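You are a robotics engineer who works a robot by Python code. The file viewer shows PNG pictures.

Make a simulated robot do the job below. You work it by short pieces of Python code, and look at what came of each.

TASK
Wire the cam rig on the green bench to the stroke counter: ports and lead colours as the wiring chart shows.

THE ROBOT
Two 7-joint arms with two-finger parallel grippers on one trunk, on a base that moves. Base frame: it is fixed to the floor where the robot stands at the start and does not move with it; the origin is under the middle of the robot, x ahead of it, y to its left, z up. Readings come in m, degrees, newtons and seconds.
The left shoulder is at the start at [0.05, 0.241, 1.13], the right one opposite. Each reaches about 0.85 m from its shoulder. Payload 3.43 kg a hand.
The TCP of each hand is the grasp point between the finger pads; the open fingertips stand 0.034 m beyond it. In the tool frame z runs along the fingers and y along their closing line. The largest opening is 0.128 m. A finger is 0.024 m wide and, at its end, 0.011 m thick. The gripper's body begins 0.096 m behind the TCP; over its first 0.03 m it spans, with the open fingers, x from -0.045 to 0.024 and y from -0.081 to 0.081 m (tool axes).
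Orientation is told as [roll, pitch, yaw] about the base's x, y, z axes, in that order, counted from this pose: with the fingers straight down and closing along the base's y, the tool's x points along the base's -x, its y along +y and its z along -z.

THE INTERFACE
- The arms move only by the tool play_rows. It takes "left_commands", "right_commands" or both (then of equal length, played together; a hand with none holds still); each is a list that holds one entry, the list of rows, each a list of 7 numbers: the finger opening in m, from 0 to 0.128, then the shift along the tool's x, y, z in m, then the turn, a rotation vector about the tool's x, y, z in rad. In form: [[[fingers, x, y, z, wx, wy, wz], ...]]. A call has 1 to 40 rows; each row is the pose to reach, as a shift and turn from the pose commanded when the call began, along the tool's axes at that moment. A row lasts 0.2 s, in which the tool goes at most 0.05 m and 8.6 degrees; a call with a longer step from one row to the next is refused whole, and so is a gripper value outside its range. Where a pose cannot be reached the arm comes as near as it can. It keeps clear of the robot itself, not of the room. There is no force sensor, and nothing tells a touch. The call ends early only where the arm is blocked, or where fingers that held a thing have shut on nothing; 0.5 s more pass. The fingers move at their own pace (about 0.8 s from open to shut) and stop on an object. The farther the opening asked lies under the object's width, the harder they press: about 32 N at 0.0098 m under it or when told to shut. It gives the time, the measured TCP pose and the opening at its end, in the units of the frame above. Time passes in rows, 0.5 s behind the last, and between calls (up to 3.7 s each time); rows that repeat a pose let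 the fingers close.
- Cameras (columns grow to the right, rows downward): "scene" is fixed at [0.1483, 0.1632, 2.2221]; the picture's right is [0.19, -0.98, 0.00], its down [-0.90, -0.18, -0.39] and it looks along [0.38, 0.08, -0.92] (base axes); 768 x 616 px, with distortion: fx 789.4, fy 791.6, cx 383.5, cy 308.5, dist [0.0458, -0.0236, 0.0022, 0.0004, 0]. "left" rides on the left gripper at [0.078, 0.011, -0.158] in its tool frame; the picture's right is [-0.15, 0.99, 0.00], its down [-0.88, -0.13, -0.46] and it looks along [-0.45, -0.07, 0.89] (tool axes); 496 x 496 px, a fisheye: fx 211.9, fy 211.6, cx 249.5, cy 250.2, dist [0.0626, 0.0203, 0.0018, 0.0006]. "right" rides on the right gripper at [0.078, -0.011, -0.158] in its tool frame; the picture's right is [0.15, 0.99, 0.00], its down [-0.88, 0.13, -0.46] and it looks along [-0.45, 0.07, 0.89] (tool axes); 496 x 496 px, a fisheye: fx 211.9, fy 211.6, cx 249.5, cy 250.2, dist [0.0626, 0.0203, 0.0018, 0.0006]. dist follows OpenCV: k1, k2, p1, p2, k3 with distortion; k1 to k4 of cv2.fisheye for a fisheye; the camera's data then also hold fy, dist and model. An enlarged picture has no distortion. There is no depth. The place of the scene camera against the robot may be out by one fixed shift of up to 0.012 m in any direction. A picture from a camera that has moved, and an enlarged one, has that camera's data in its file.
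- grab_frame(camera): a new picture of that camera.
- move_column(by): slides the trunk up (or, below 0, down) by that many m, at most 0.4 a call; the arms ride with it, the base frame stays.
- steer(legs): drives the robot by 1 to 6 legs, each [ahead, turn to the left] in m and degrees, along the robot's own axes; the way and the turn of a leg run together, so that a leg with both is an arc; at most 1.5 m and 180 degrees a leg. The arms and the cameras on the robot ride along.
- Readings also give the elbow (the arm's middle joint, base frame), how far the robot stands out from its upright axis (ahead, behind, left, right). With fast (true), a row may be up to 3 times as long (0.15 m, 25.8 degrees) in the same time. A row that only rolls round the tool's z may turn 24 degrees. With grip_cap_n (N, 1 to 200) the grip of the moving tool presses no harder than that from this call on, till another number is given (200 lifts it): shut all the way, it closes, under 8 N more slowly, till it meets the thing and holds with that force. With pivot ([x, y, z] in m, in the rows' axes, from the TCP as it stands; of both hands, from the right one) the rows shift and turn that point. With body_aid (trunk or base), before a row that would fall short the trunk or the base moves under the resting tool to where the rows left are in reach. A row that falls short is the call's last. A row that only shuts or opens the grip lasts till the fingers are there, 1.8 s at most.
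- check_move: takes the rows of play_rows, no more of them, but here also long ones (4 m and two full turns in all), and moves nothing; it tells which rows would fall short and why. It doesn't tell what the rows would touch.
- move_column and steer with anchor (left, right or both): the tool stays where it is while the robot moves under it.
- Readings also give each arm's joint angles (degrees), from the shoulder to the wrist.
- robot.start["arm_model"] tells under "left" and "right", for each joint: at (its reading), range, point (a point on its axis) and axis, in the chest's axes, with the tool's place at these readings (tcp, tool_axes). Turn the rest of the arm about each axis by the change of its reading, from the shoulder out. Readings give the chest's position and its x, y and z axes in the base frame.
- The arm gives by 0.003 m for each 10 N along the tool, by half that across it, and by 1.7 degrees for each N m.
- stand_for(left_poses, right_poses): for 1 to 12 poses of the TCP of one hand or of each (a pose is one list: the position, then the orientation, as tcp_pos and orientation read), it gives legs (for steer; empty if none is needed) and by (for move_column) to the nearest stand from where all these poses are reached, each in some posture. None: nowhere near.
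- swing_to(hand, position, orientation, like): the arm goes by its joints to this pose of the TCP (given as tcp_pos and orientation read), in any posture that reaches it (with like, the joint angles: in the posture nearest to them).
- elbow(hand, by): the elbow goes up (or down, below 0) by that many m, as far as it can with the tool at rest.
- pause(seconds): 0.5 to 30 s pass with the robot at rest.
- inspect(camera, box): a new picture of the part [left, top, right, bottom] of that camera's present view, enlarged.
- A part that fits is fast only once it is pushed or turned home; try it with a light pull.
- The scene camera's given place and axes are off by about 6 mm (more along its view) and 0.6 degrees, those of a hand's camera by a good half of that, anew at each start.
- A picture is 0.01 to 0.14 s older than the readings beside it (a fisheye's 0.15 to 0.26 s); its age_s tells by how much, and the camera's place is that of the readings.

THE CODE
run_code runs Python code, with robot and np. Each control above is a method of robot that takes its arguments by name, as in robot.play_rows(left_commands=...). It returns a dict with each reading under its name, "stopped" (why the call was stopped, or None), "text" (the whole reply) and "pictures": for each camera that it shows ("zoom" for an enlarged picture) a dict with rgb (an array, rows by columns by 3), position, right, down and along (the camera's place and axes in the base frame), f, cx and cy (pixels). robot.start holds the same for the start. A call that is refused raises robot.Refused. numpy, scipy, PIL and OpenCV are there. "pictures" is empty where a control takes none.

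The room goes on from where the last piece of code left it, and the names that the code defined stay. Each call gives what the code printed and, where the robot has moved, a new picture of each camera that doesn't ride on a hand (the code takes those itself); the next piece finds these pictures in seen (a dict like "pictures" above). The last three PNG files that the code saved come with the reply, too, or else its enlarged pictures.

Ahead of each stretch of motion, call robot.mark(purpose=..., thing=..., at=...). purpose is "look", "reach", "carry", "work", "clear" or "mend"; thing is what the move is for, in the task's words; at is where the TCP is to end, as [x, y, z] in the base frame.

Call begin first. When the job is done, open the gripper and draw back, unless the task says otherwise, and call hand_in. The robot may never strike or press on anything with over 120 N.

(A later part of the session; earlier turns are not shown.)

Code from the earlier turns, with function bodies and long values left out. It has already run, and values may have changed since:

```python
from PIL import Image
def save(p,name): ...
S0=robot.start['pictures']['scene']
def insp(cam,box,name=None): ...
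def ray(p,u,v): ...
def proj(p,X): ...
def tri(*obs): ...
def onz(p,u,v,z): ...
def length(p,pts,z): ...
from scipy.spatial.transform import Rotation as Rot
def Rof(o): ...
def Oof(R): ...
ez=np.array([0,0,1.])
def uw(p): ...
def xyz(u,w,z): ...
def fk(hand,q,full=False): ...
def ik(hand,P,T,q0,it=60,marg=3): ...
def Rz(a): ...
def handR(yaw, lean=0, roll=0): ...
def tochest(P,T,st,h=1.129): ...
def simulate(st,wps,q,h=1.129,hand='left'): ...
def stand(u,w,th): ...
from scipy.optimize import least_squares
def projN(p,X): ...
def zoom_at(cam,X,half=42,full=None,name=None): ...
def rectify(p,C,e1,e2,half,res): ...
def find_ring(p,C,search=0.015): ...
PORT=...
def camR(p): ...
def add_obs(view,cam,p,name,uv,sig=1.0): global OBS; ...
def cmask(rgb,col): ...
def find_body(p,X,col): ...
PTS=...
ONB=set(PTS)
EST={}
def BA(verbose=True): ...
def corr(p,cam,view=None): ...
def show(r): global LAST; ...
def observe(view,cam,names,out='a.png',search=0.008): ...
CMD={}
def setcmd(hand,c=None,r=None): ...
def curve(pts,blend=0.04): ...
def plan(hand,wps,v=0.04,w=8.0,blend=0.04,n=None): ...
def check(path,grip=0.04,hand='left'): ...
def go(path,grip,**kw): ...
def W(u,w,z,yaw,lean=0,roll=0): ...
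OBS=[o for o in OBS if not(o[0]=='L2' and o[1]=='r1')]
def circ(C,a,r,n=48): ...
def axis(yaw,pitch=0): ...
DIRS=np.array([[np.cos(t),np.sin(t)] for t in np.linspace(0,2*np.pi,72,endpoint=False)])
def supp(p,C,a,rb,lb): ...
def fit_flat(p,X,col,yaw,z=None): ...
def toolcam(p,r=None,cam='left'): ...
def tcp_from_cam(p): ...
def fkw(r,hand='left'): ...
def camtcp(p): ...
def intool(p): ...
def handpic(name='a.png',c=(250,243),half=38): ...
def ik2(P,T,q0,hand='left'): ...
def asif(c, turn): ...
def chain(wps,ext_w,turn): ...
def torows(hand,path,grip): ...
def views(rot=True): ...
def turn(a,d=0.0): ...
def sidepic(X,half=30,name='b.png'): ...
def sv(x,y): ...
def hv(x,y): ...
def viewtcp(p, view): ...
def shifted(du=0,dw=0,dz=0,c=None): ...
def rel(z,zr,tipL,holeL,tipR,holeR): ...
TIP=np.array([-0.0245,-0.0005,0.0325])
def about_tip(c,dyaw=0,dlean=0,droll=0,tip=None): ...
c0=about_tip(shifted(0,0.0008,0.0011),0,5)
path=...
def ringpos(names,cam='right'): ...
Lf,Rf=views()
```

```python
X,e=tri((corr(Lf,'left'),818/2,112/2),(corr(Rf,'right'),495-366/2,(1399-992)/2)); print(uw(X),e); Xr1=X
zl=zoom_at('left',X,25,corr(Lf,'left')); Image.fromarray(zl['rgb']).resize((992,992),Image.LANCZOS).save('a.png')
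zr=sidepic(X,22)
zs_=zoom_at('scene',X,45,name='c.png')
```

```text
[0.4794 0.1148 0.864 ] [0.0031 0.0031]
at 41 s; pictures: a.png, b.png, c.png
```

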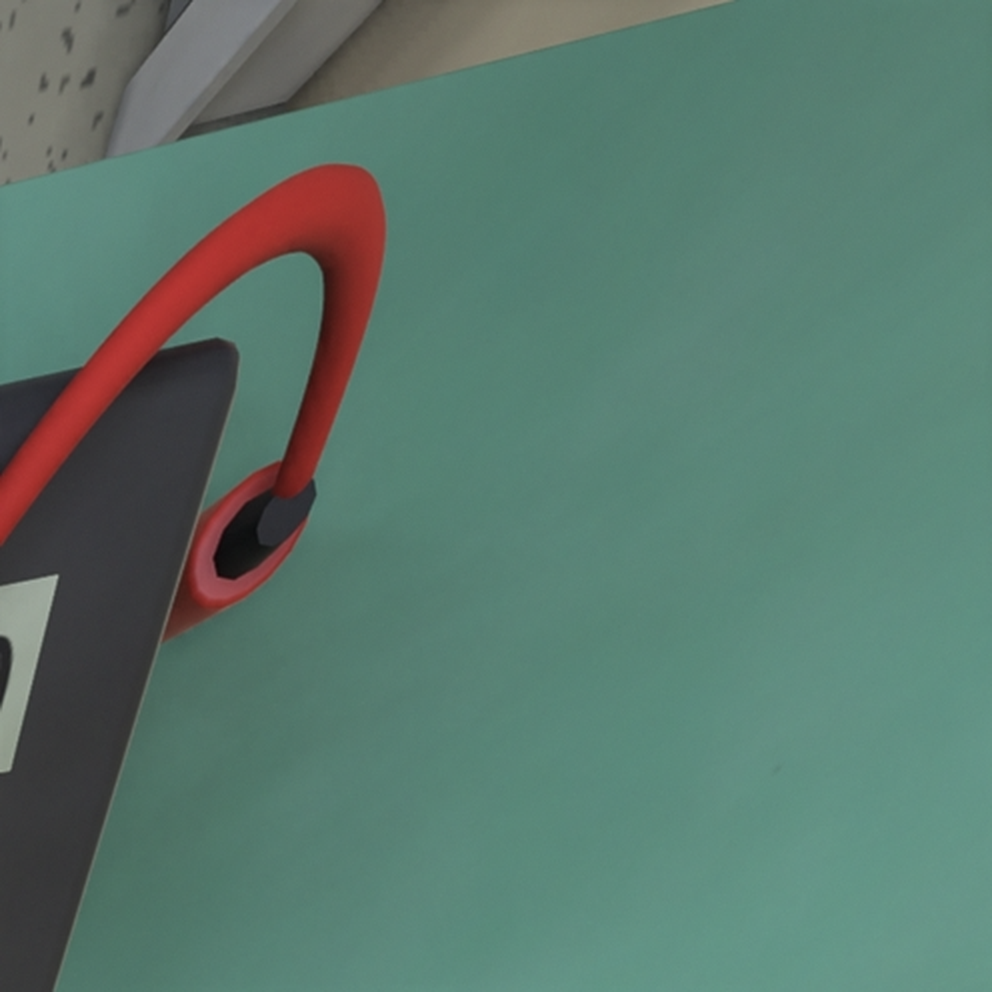

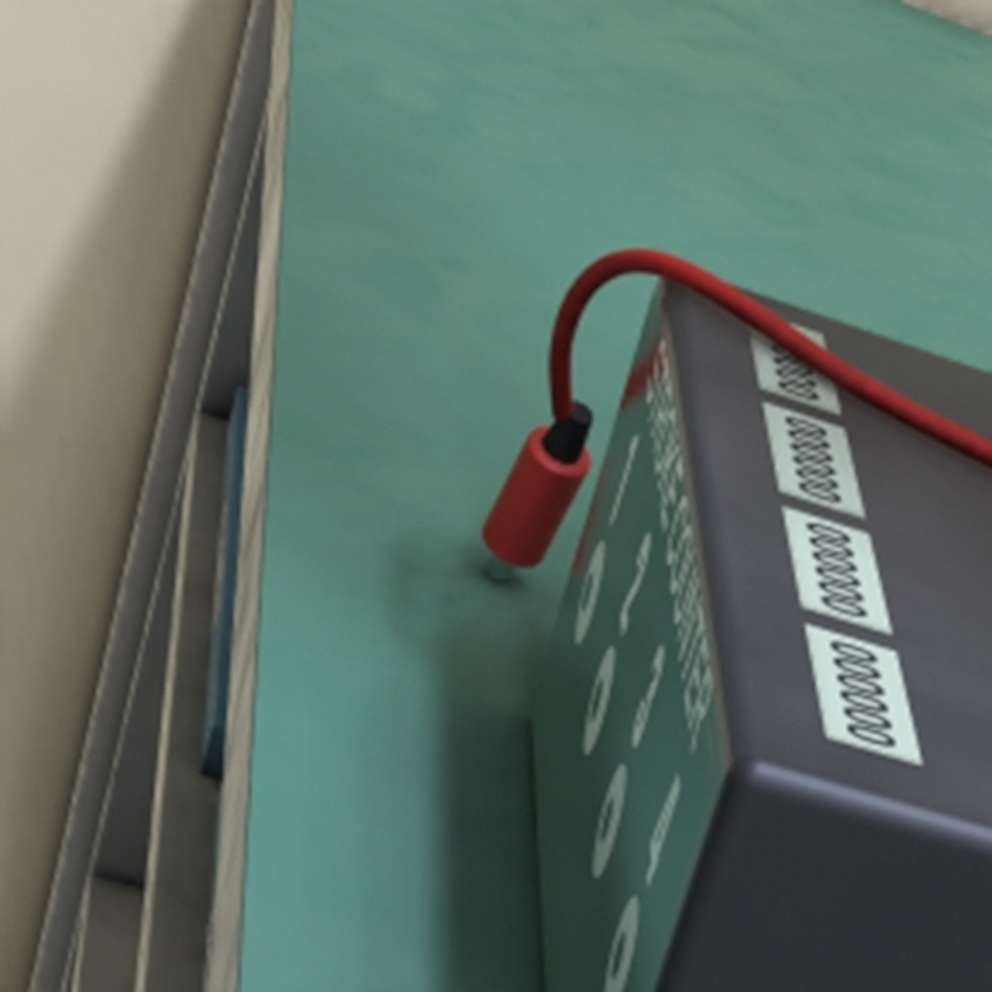

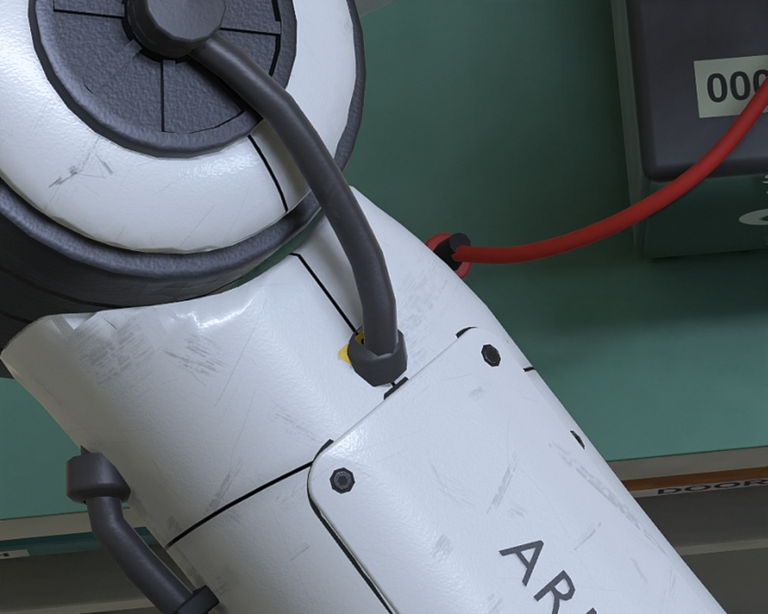

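```python
observe('L5','left',['B','C','b1','b2'],None); observe('R5','right',list('BC'),None)
PTS['rb']=xyz(0.475,0.1,0.893)
add_obs('L5','left',zl,'rb',hv(287,513)); add_obs('R5','right',zr,'rb',sv(580,411)); add_obs('S','scene',zs_,'rb',(461,245))
BA(False); print('back',uw(PTS['rb']))
a_,b_,c_=corr(zl,'left','L5'),corr(zr,'right','R5'),corr(zs_,'scene')
Xf,e=tri((a_,*hv(250,535)),(b_,*sv(560,451)),(c_,449,255)); print('body back',uw(Xf),e)
Xt=onz(b_,*sv(497,580),EST['zp']-0.006); print('tip',uw(Xt),np.linalg.norm(Xt-PTS['rb']))
ax=(Xt-PTS['rb']); ax/=np.linalg.norm(ax); print(uw(ax), uw(Xf-PTS['rb'])/np.linalg.norm(Xf-PTS['rb']))
def params(R,guess):
    s=least_squares(lambda c:Rot.from_matrix(handR(*c)@R.T).as_rotvec(),guess); return s.x
def grasp_R(ax,dfinger,lean):
    y=np.cross(dfinger,-ax); y/=np.linalg.norm(y); x=-ax; zt=np.cross(x,y)
    return np.c_[x,y,zt]@Rot.from_euler('y',-lean,degrees=True).as_matrix()
print(params(grasp_R(axis(17),-ez,3),[0,0,0]))
Cb=PTS['rb']+ax*0.0225
Rg=grasp_R(ax,xyz(0.15,-0.94,-0.3),5); pg=params(Rg,[107,-70,0]); print(pg,uw(Rg[:,2]),uw(Rg[:,1]))
G=Cb-Rg@np.array([-0.0025,0,0.024]); print(uw(G))
print([uw(G+Rg@np.array([-0.045,y,-0.096])) for y in (-0.07,0.07)])
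```

```text
L5 B [-6.2856  2.7973] 0.89 1283.5
L5 C [-6.3274  1.9293] 0.89 1099.2
L5 b1 [1.8092 0.7747] 1.0 254.7
L5 b2 [ 0.7156 -0.1174] 1.0 616.8
R5 B [-2.0147 -0.802 ] 0.91 1333.6
R5 C [-1.5745 -0.0153] 0.9 1337.6
back [0.4809 0.0995 0.8904]
body back [0.4801 0.1027 0.8809] [0.0002 0.0003 0.0003]
tip [0.4758 0.1068 0.8502] 0.04117259188169037
[-0.1229  0.1758 -0.9767] [-0.0758  0.3141 -0.9464]
[17.  3. -0.]
[117.4967 -73.7242  -5.158 ] [ 0.1534 -0.9479 -0.2791] [-0.9786 -0.1849  0.0899]
[0.4748 0.1256 0.8775]
[array([0.5224, 0.2412, 0.855 ]), array([0.3854, 0.2153, 0.8676])]
at 41 s; pictures: 202_zoom.png, 204_zoom.png, 205_zoom.png
```

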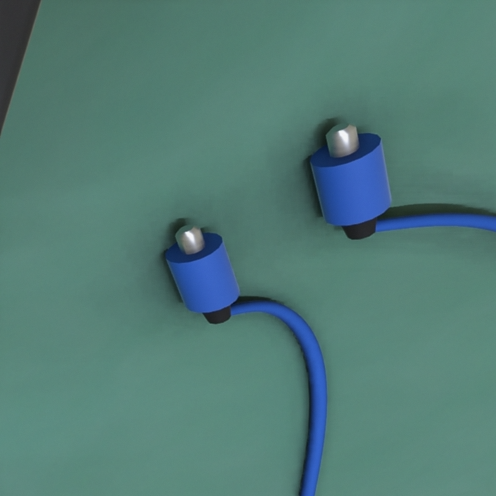

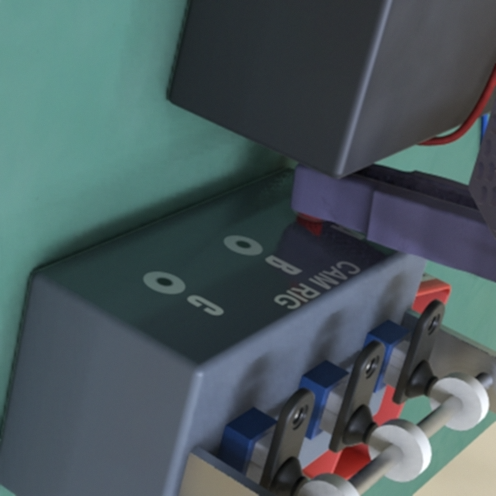

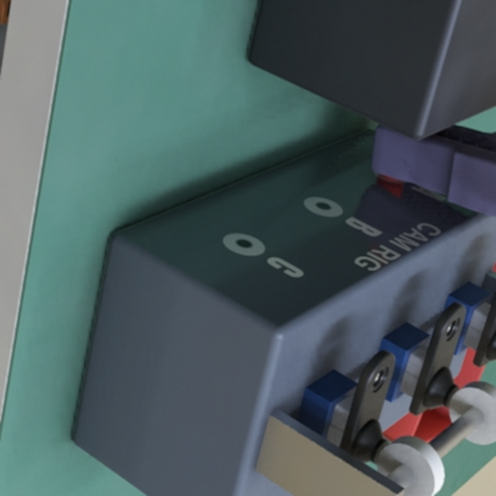

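```python
ax=xyz(-0.10,0.29,-0.95); ax/=np.linalg.norm(ax); Cb=PTS['rb']+ax*0.022
Rg=grasp_R(ax,xyz(0.2,-0.94,-0.3),7); pg=params(Rg,[107,-70,0]); print(pg,uw(Rg[:,2]),uw(Rg[:,1]))
G=Cb-Rg@np.array([-0.0025,0,0.024]); print(uw(G),[uw(G+Rg@np.array([-0.045,y,-0.096])) for y in (-0.07,0.07)])
pre=np.r_[G-Rg[:,2]*0.045,pg]
c=CMD['left']
p=plan('left',[shifted(-0.001,0,0.10),W(0.55,0.10,1.04,62,-22,0),np.r_[G-Rg[:,2]*0.07+[0,0,0.03],pg+[-6,5,0]],pre],blend=0.05)
p=np.vstack([shifted(0.0015),p])
check(np.vstack([p,np.r_[G,pg],W(0.46,0.07,0.96,85,-40,0),W(0.45,-0.04,0.99,45,-10,0),W(0.445,-0.11,0.92,16.6,7,0)]))
```

```text
[119.4526 -65.2189  -2.0528] [ 0.1842 -0.8892 -0.4189] [-0.9751 -0.2189  0.0358]
[0.4746 0.1263 0.8818] [array([0.5196, 0.245 , 0.8787]), array([0.3831, 0.2144, 0.8837])]
24 every row is in reach
at 41 s; pictures: scene
```

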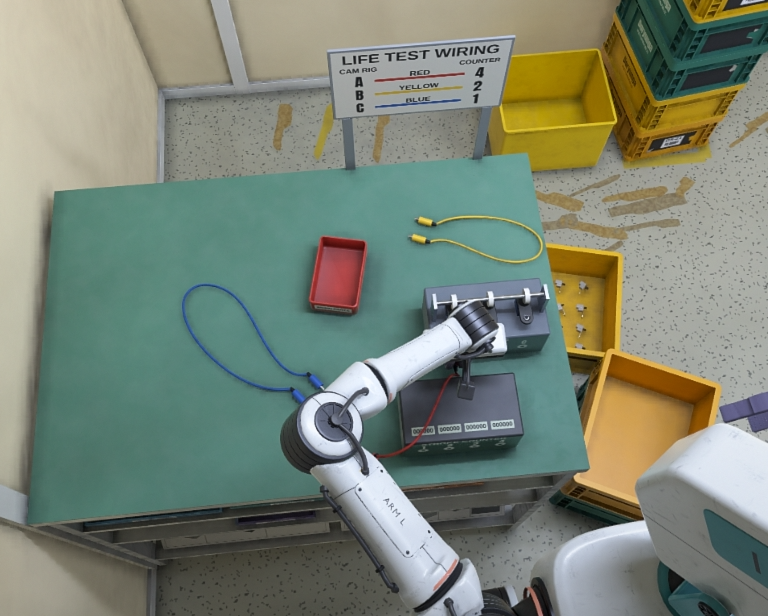

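```python
def release(thing,up=0.075,du=-0.001,op=0.022):
    e=shifted(du,0,up); robot.mark(purpose='clear',thing=thing,at=[float(x) for x in e[:3]])
    return go(np.vstack([CMD['left'],plan('left',[e],v=0.028)]),op)
r=release('red lead')
p=plan('left',[shifted(-0.005,0.005,0.035),W(0.55,0.10,1.04,62,-22,0),np.r_[G-Rg[:,2]*0.07+[0,0,0.03],pg+[-6,5,0]],pre],blend=0.05)
robot.mark(purpose='reach',thing='red lead, free plug',at=[float(x) for x in G])
r=go(p,np.interp(np.arange(len(p)),[3,10],[0.022,0.036]))
z=handpic('a.png',(250,235)); zr=sidepic(Cb,22); Lf,Rf=views()
```

```text
stopped None
clock 43.0
left_tcp_pos [0.6134, 0.1304, 0.9915]
left_orientation [0.0, -7.6, 16.6]
left_opening 0.0219
left_joint angles [114.5, 35.0, -117.4, 101.0, -78.8, 70.0, -123.1]
left_elbow [0.3473, 0.2868, 1.3021]
robot x, y, heading [0.2089, -0.1948, 20.4]
chest position [0.2109, -0.1945, 1.1988]
uw [ 0.6249 -0.0525  0.9915]
err mm [-0.8383  1.1396 -1.4007] deg [-0.1143  0.3833 -0.    ]
stopped None
clock 47.1
left_tcp_pos [0.3969, 0.2938, 0.8987]
left_orientation [5.5, 65.0, 124.6]
left_opening 0.0368
left_joint angles [88.0, 85.7, -128.5, 79.8, -11.7, 75.0, -124.7]
left_elbow [0.1023, 0.3532, 1.1861]
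robot x, y, heading [0.2089, -0.1948, 20.4]
chest position [0.2103, -0.1958, 1.2018]
uw [0.4649 0.1665 0.8987]
err mm [-1.4245 -0.1624 -1.9397] deg [-0.03    0.2918  0.1555]
at 47 s; pictures: scene, a.png, b.png, c.png
```

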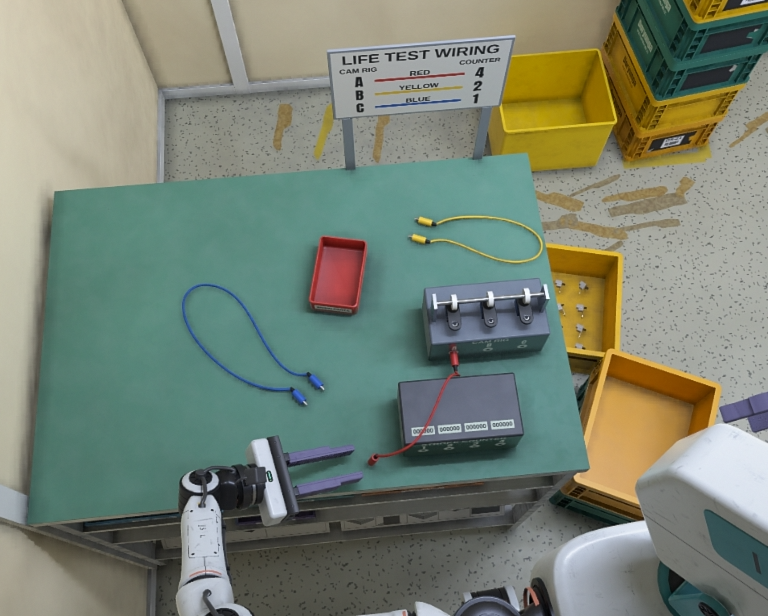

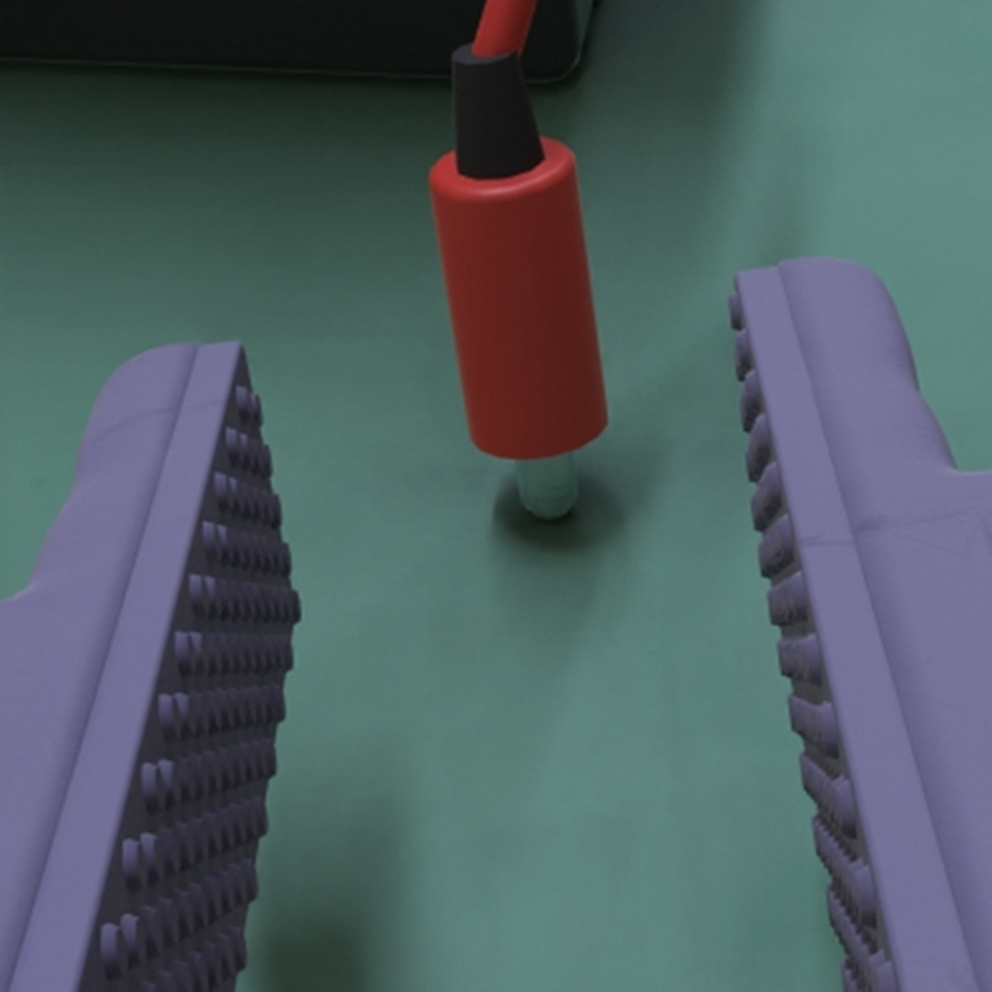

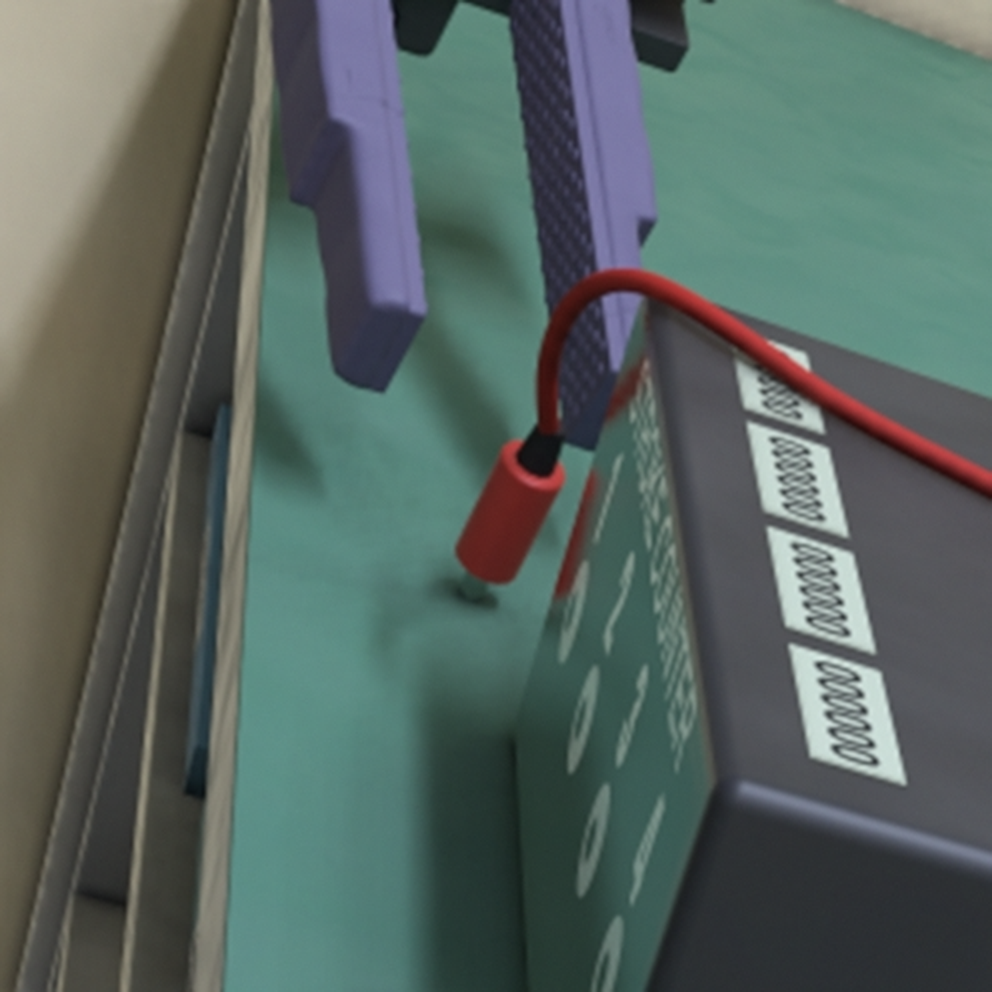

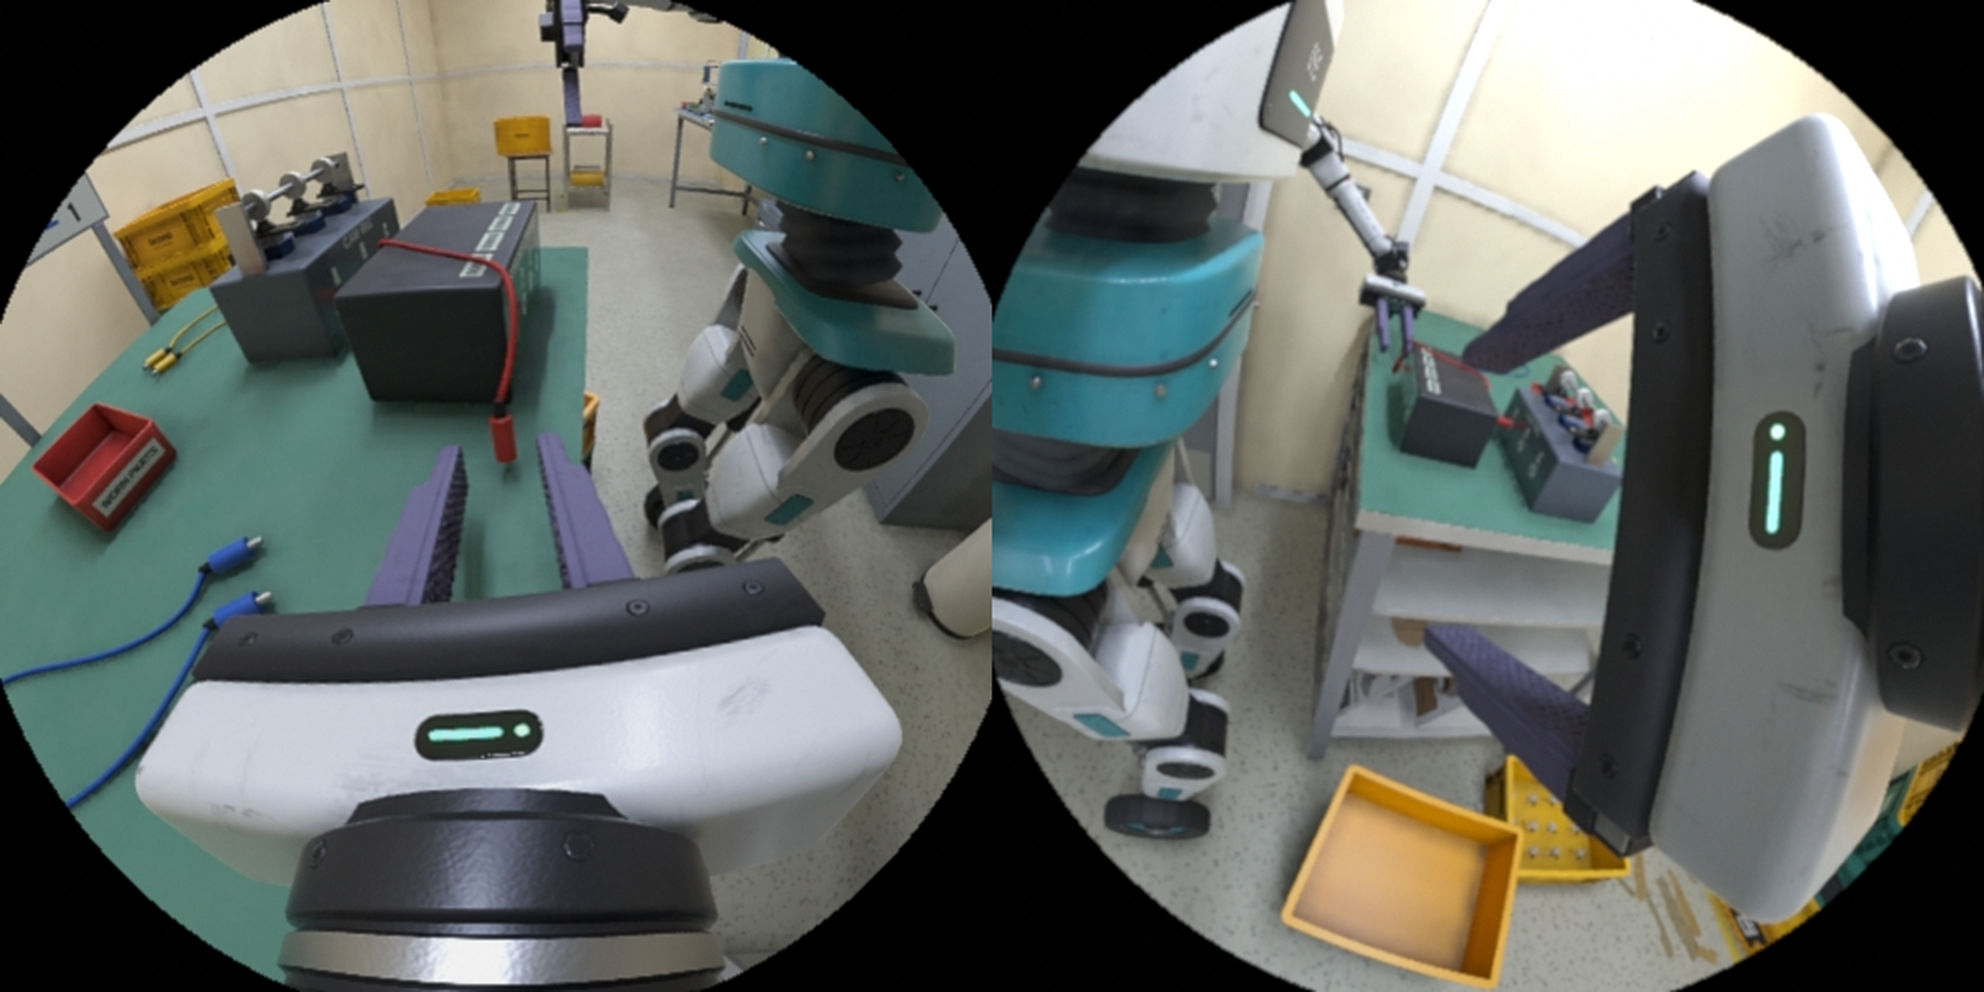

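```python
zs_=zoom_at('scene',Cb,35,name='c.png')
a_=corr(z,'left'); c_=corr(zs_,'scene'); b_=corr(zr,'right')
def fit_plug(pics,X,ax0,col):
    S=[]; 
    for p in pics:
        uv,h=find_body(p,X,col); S.append((uv,(h@DIRS.T).max(0)))
    C,e=tri(*[(p,*s[0]) for p,s in zip(pics,S)])
    e1=np.cross(ax0,[0.3,0.5,0.8]); e1/=np.linalg.norm(e1); e2=np.cross(ax0,e1)
    def A(x): a=ax0+x[0]*e1+x[1]*e2; return a/np.linalg.norm(a)
    def f(x): return np.concatenate([supp(p,C,A(x),0.0062,0.0256)+DIRS@x[2+2*i:4+2*i]-s[1] for i,(p,s) in enumerate(zip(pics,S))])
    s=least_squares(f,np.zeros(2+2*len(pics)),loss='soft_l1')
    o,d=ray(pics[0],*(proj(pics[0],C)+s.x[2:4])); C0=o+d*((C-o)@d)
    return C0,A(s.x),e,np.std(s.fun)
C0,a0,e,sd=fit_plug([a_,c_,b_],Cb,ax,'red'); print(uw(C0),uw(a0),e,sd)
Pc,Rc=camtcp(z); print('in tool',Rc.T@(C0-Pc),Rc.T@a0)
zA=zoom_at('scene',PORT['A'],35,name='a.png')
```

```text
[0.475  0.1051 0.8717] [-0.0662  0.2512 -0.9657] [0.0021 0.0021 0.0016] 2.915638494553422
in tool [0.0022 0.0013 0.0673] [-0.9847 -0.0275  0.172 ]
at 47 s; pictures: c.png, a.png
```

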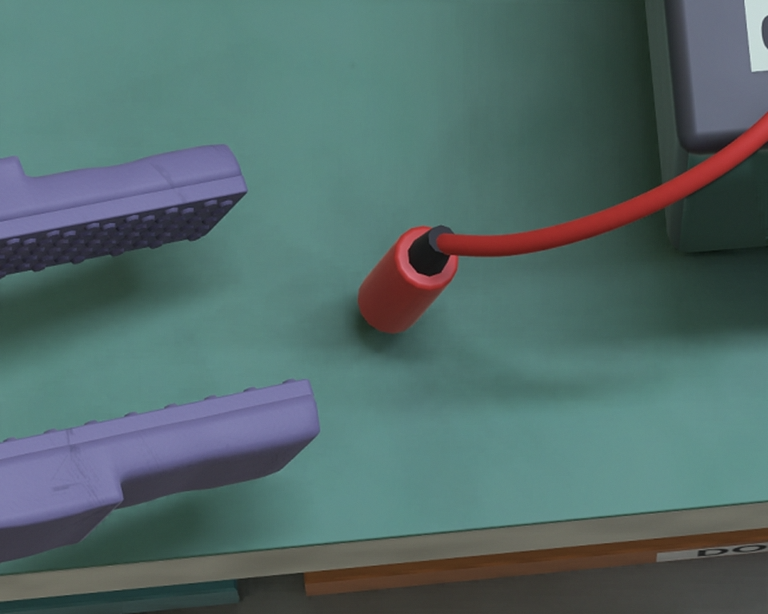

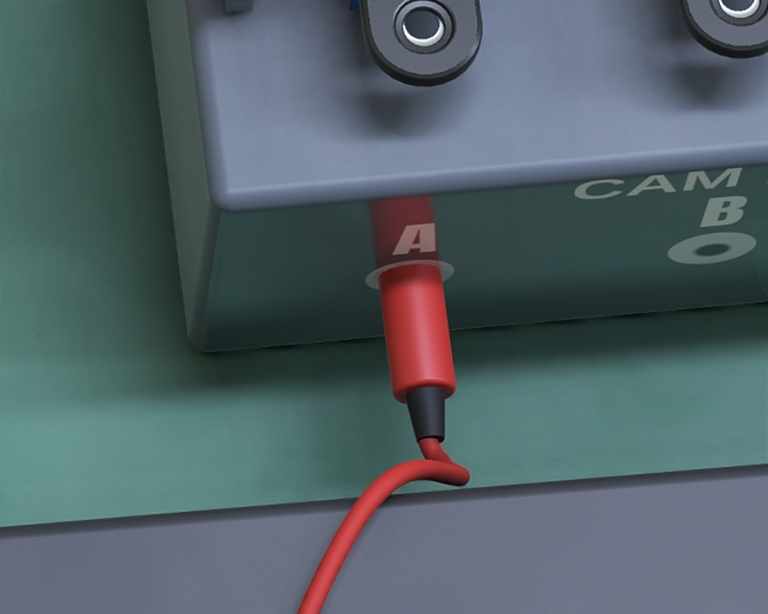

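```python
fm=(onz(intool(z),*hv(238,342),0.034)+onz(intool(z),*hv(737,273),0.034))/2; print(fm)
pt=Rc.T@(C0-Pc)
c=CMD['left']; Rcmd=handR(*c[3:]); Xc=c[:3]+Rcmd@pt; ac=Rcmd@(Rc.T@a0)
Rg=grasp_R(ac,Rcmd[:,2],7); pg=params(Rg,c[3:]); G=Xc-Rg@np.array([-0.003,fm[1],0.025]); print(pg,uw(G))
p=plan('left',[np.r_[G,pg]],v=0.014)
r=go(np.vstack([p,p[-1]]),list(np.linspace(0.034,0.026,len(p)))+[0])
z=handpic(); zr=sidepic(Cb,22)
```

```text
[0.0133 0.     0.034 ]
[118.7825 -68.1388  -0.6012] [0.4733 0.1269 0.8865]
stopped None
clock 49.2
left_tcp_pos [0.4145, 0.2583, 0.8851]
left_orientation [2.2, 68.0, 121.1]
left_opening 0.0116
left_joint angles [78.4, 83.5, -121.8, 84.0, -7.8, 69.7, -128.7]
left_elbow [0.1128, 0.3546, 1.1792]
robot x, y, heading [0.2089, -0.1948, 20.4]
chest position [0.2105, -0.1948, 1.2006]
uw [0.4715 0.1275 0.8851]
err mm [-1.9126 -0.0154 -1.4443] deg [0.0009 0.255  0.276 ]
at 49 s; pictures: scene, a.png, b.png
```

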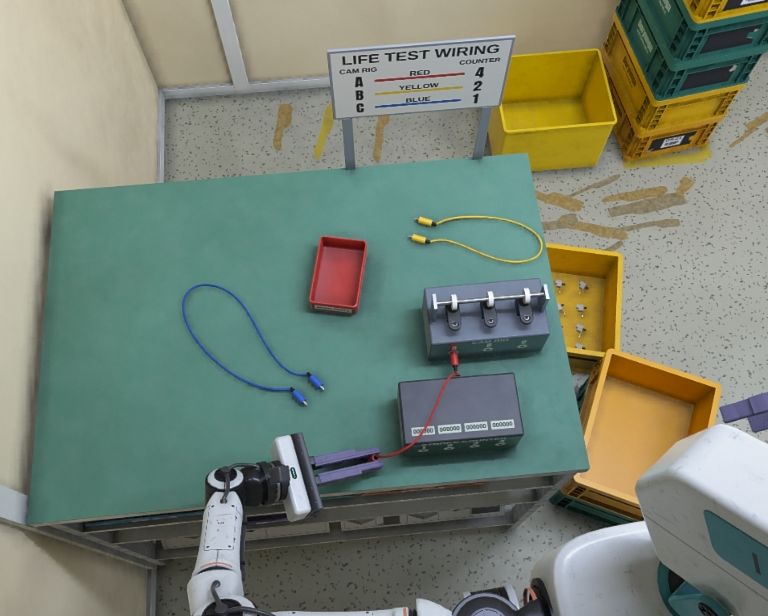

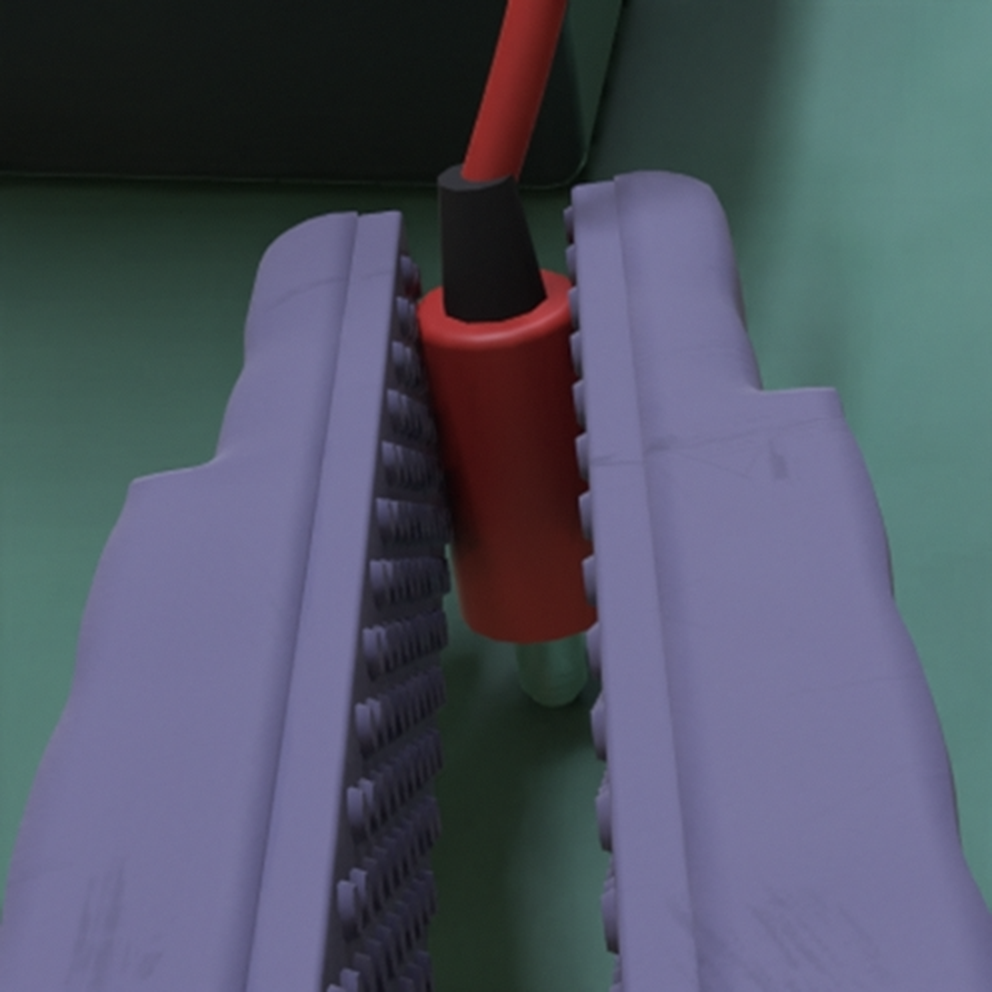

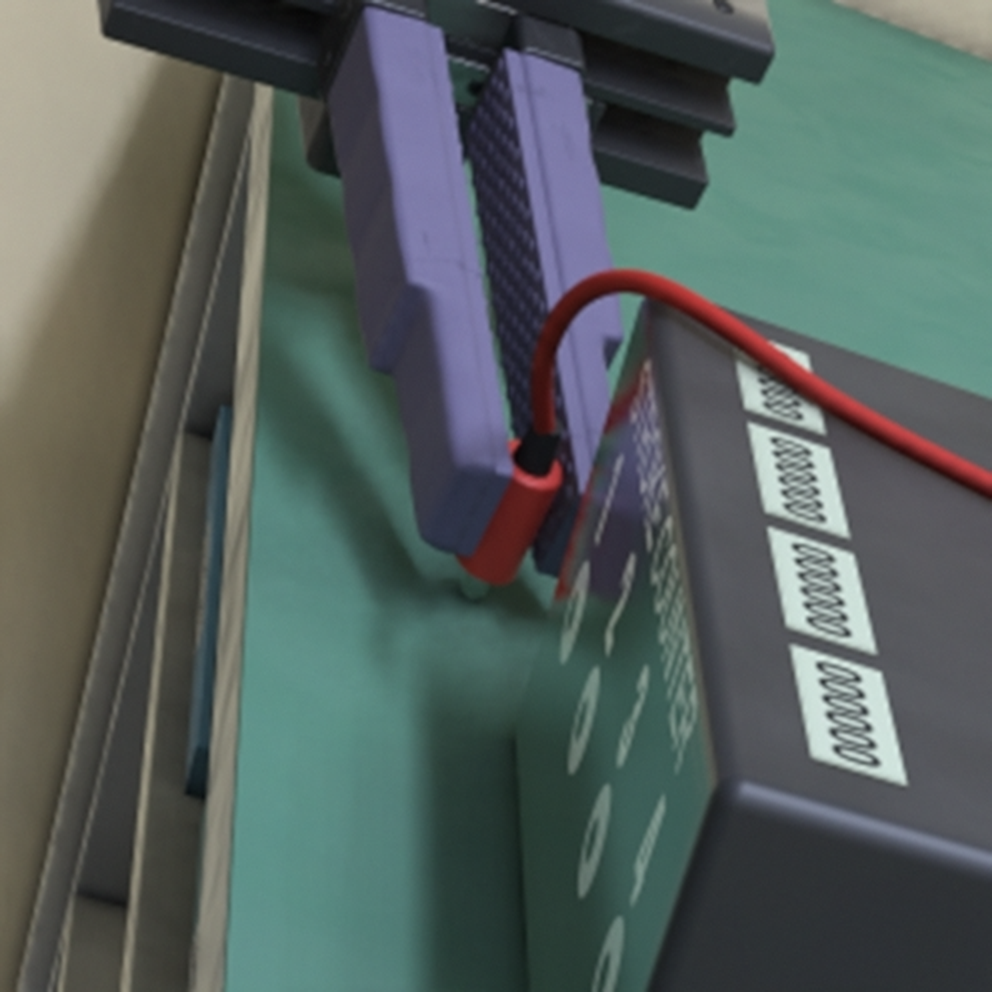

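```python
Zgrip=z
p=plan('left',[W(0.472,0.125,0.95,112,-55),W(0.475,0.04,1.085,70,-18),W(0.465,-0.10,1.09,10,12),W(0.443,-0.13,1.0,2,7)],v=0.028,w=7.5,blend=0.05)
t=robot.check_move(left_commands=[torows('left',np.vstack([p,W(0.445,-0.11,0.915,16.2,7)]),0)])['text']; print(len(p),t)
if 'every row' in t:
    robot.mark(purpose='carry',thing='red lead to counter port 4',at=[float(x) for x in xyz(0.445,-0.11,0.915)])
    r=go(p,0); z=handpic(); zr=sidepic(xyz(0.47,-0.11,0.93),45); Lf,Rf=views()
```

```text
23 every row is in reach
stopped None
clock 54.2
left_tcp_pos [0.4624, 0.0016, 0.9995]
left_orientation [-0.1, -6.9, 2.2]
left_opening 0.0116
left_joint angles [105.8, 35.3, -97.2, 135.7, -86.3, 81.1, -98.3]
left_elbow [0.3558, 0.2863, 1.2732]
robot x, y, heading [0.2089, -0.1948, 20.4]
chest position [0.2105, -0.1948, 1.2009]
uw [ 0.4431 -0.1321  0.9995]
err mm [ 0.7333 -1.9896 -0.5   ] deg [-0.1029  0.0963  0.1879]
at 54 s; pictures: scene, a.png, b.png, c.png
```

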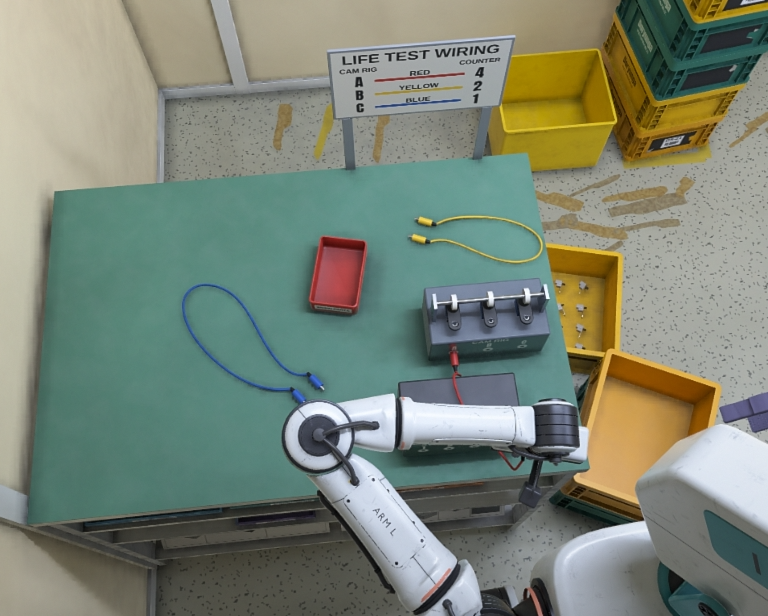

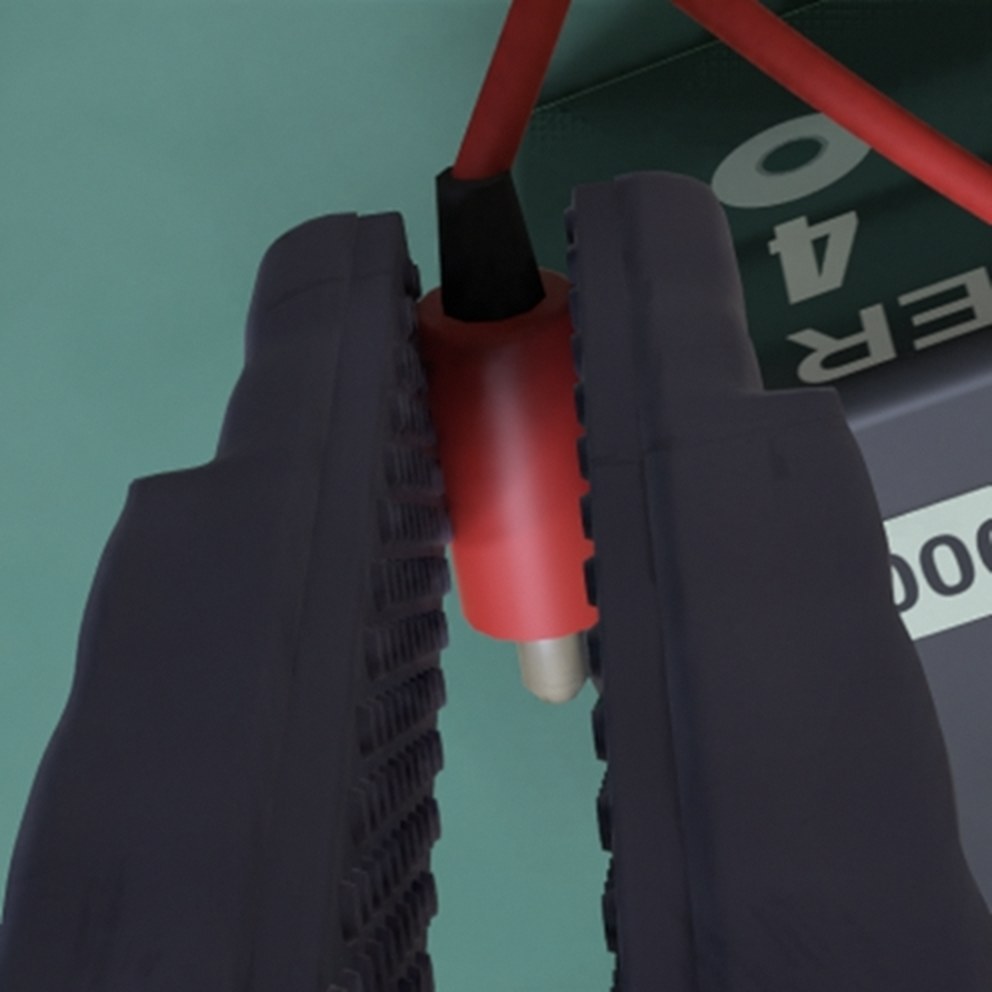

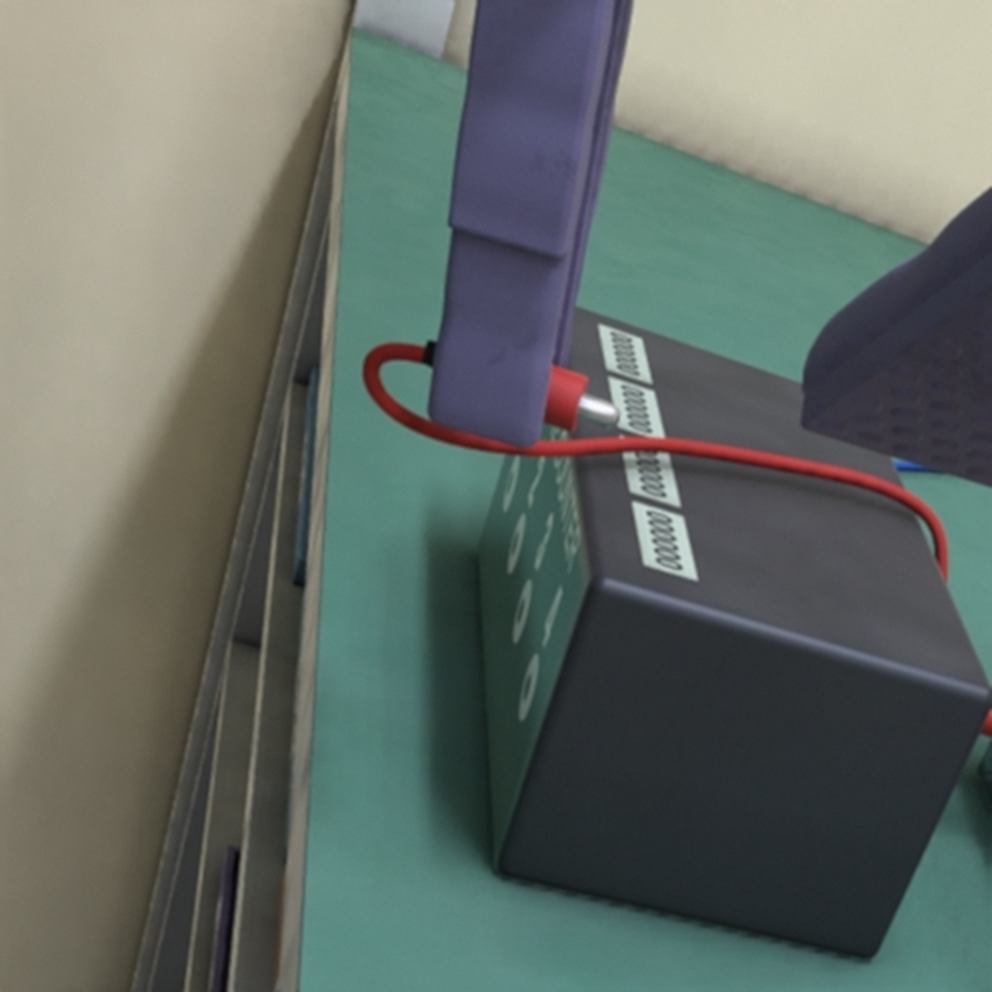

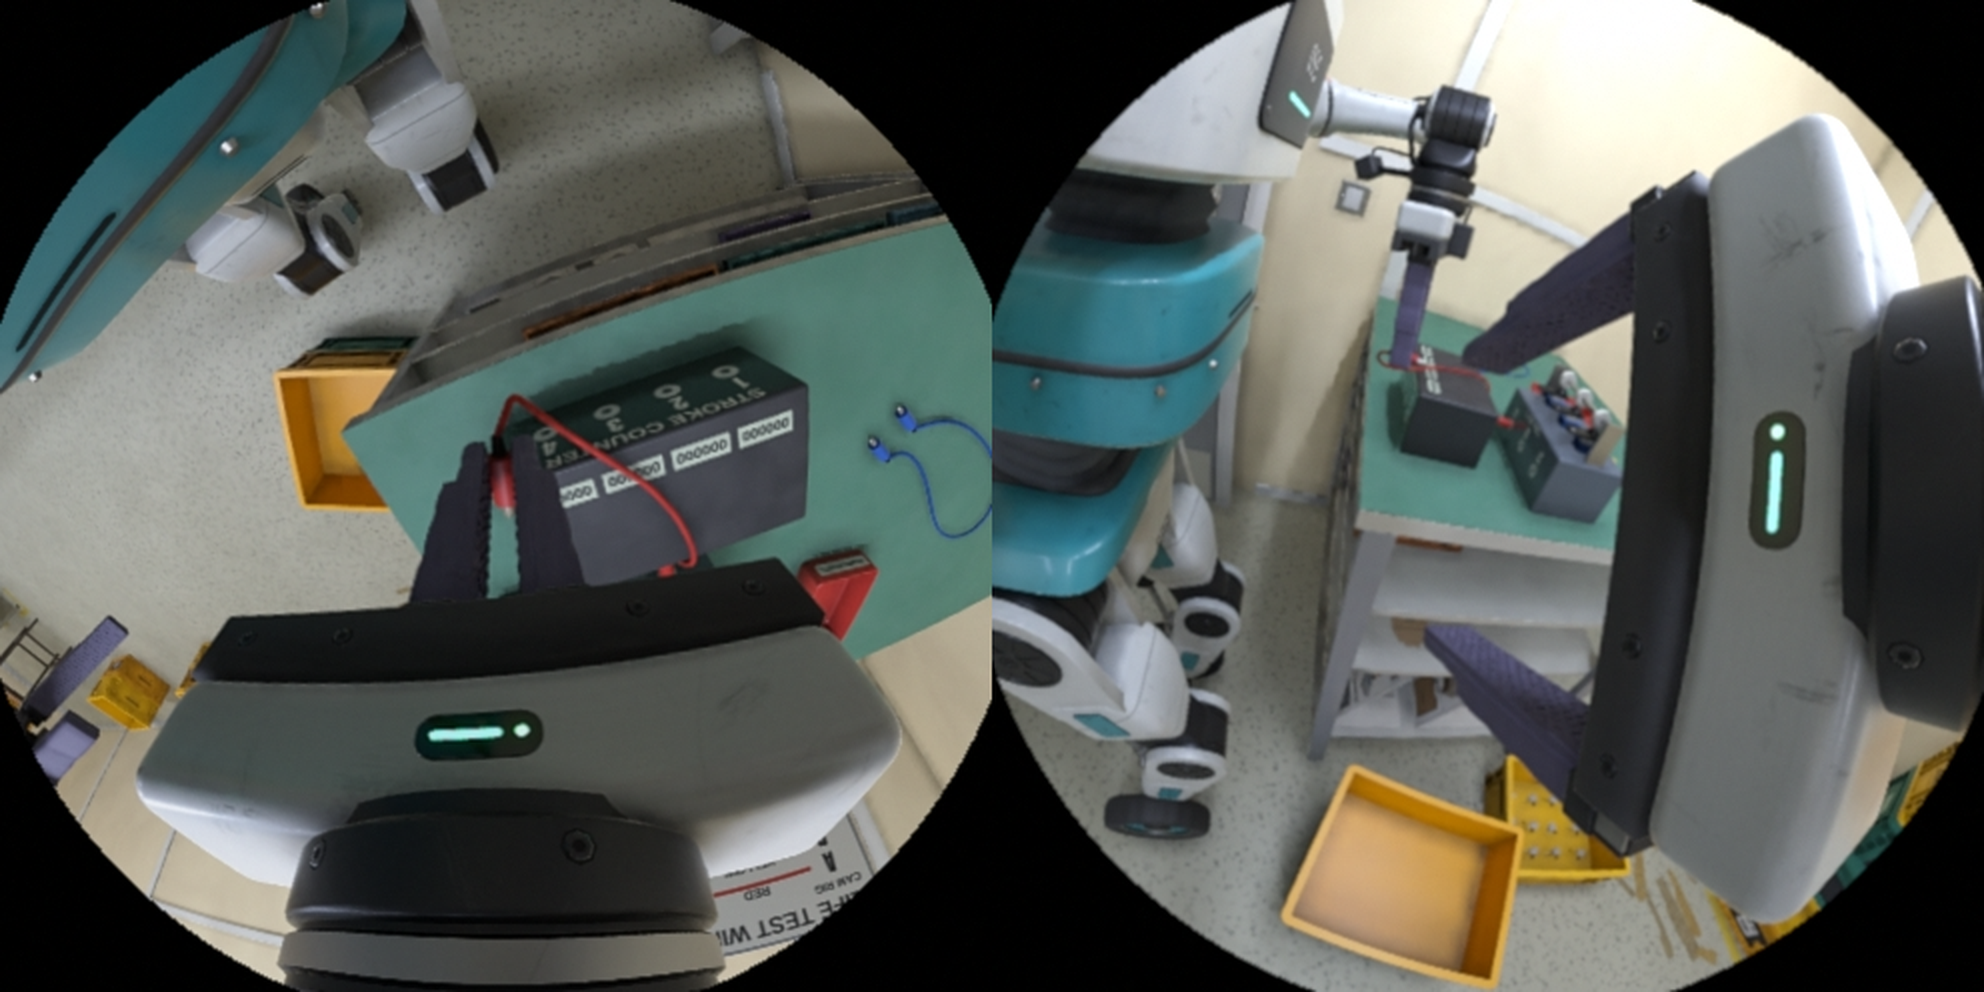

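```python
gen=[0]
def retire(names):
    global OBS
    gen[0]+=1
    for n in names:
        k=f'{n}_old{gen[0]}'; cnt=sum(o[1]==n for o in OBS)
        if cnt>=2:
            PTS[k]=(PORT[n] if n in PORT else PTS[n]).copy(); OBS=[(o[0],k,o[2],o[3]) if o[1]==n else o for o in OBS]
            if n in ONB: ONB.add(k)
        else: OBS=[o for o in OBS if o[1]!=n]
retire('1234')
observe('L6','left',['1','2','3','4','b1','b2'],'a.png'); observe('R6','right',list('234BC'),'b.png'); observe('S','scene',list('123'),'c.png')
PTS['t6']=xyz(0.47,-0.138,0.975); add_obs('L6','left',z,'t6',hv(555,694)); add_obs('R6','right',zr,'t6',sv(619,414))
BA(False); print({n:uw(PORT[n]) for n in '14AC'},np.degrees(EST['D'][0][3]),uw(PTS['t6']))
Pv,Rv=viewtcp(z,'L6'); print('tcp',uw(Pv),'bias',uw(Pv-CMD['left'][:3]),Oof(Rv)); TIP=Rv.T@(PTS['t6']-Pv); print('tip in tool',TIP)
B_=tri((corr(z,'left','L6'),*hv(475,178)),(corr(zr,'right','R6'),*sv(427,353)))[0]; d=Rv.T@(PTS['t6']-B_); print('axis in tool',d,np.degrees(np.arctan2(d[2],-d[0])))
```

```text
L6 1 [-8.5807 -2.6663] 0.89 952.9
L6 2 [-9.2732 -5.3962] 0.88 1101.9
L6 3 [-9.9455 -7.9014] 0.87 1230.1
skip 4 0.36174637
L6 b1 [-4.93  -2.034] 1.0 568.6
L6 b2 [-4.3067 -2.6648] 1.0 658.4
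R6 2 [-1.0694 -0.1827] 0.76 1238.7
R6 3 [-1.2274 -1.3089] 0.79 1259.8
R6 4 [-0.9971 -2.4546] 0.81 1272.4
R6 B [-1.5387 -0.3259] 0.91 1333.6
R6 C [-1.1091  0.5272] 0.9 1337.6
S 1 [ 1.0207 -1.7989] 0.83 4703.4
S 2 [0.6393 0.0897] 0.83 4676.6
skip 3 0.59167254
{'1': array([0.4802, 0.021 , 0.888 ]), '4': array([ 0.4785, -0.111 ,  0.888 ]), 'A': array([ 0.6499, -0.0535,  0.8884]), 'C': array([ 0.6495, -0.1774,  0.8884])} 16.059868681740014 [ 0.4732 -0.1388  0.9753]
tcp [ 0.4441 -0.1312  0.9999] bias [ 0.0011 -0.0012 -0.0001] [-0.1058 -6.8527  2.1906]
tip in tool [-0.0269  0.      0.028 ]
axis in tool [-0.0443 -0.0001  0.0014] 1.8194753539697954
at 54 s; pictures: a.png, b.png, c.png
```

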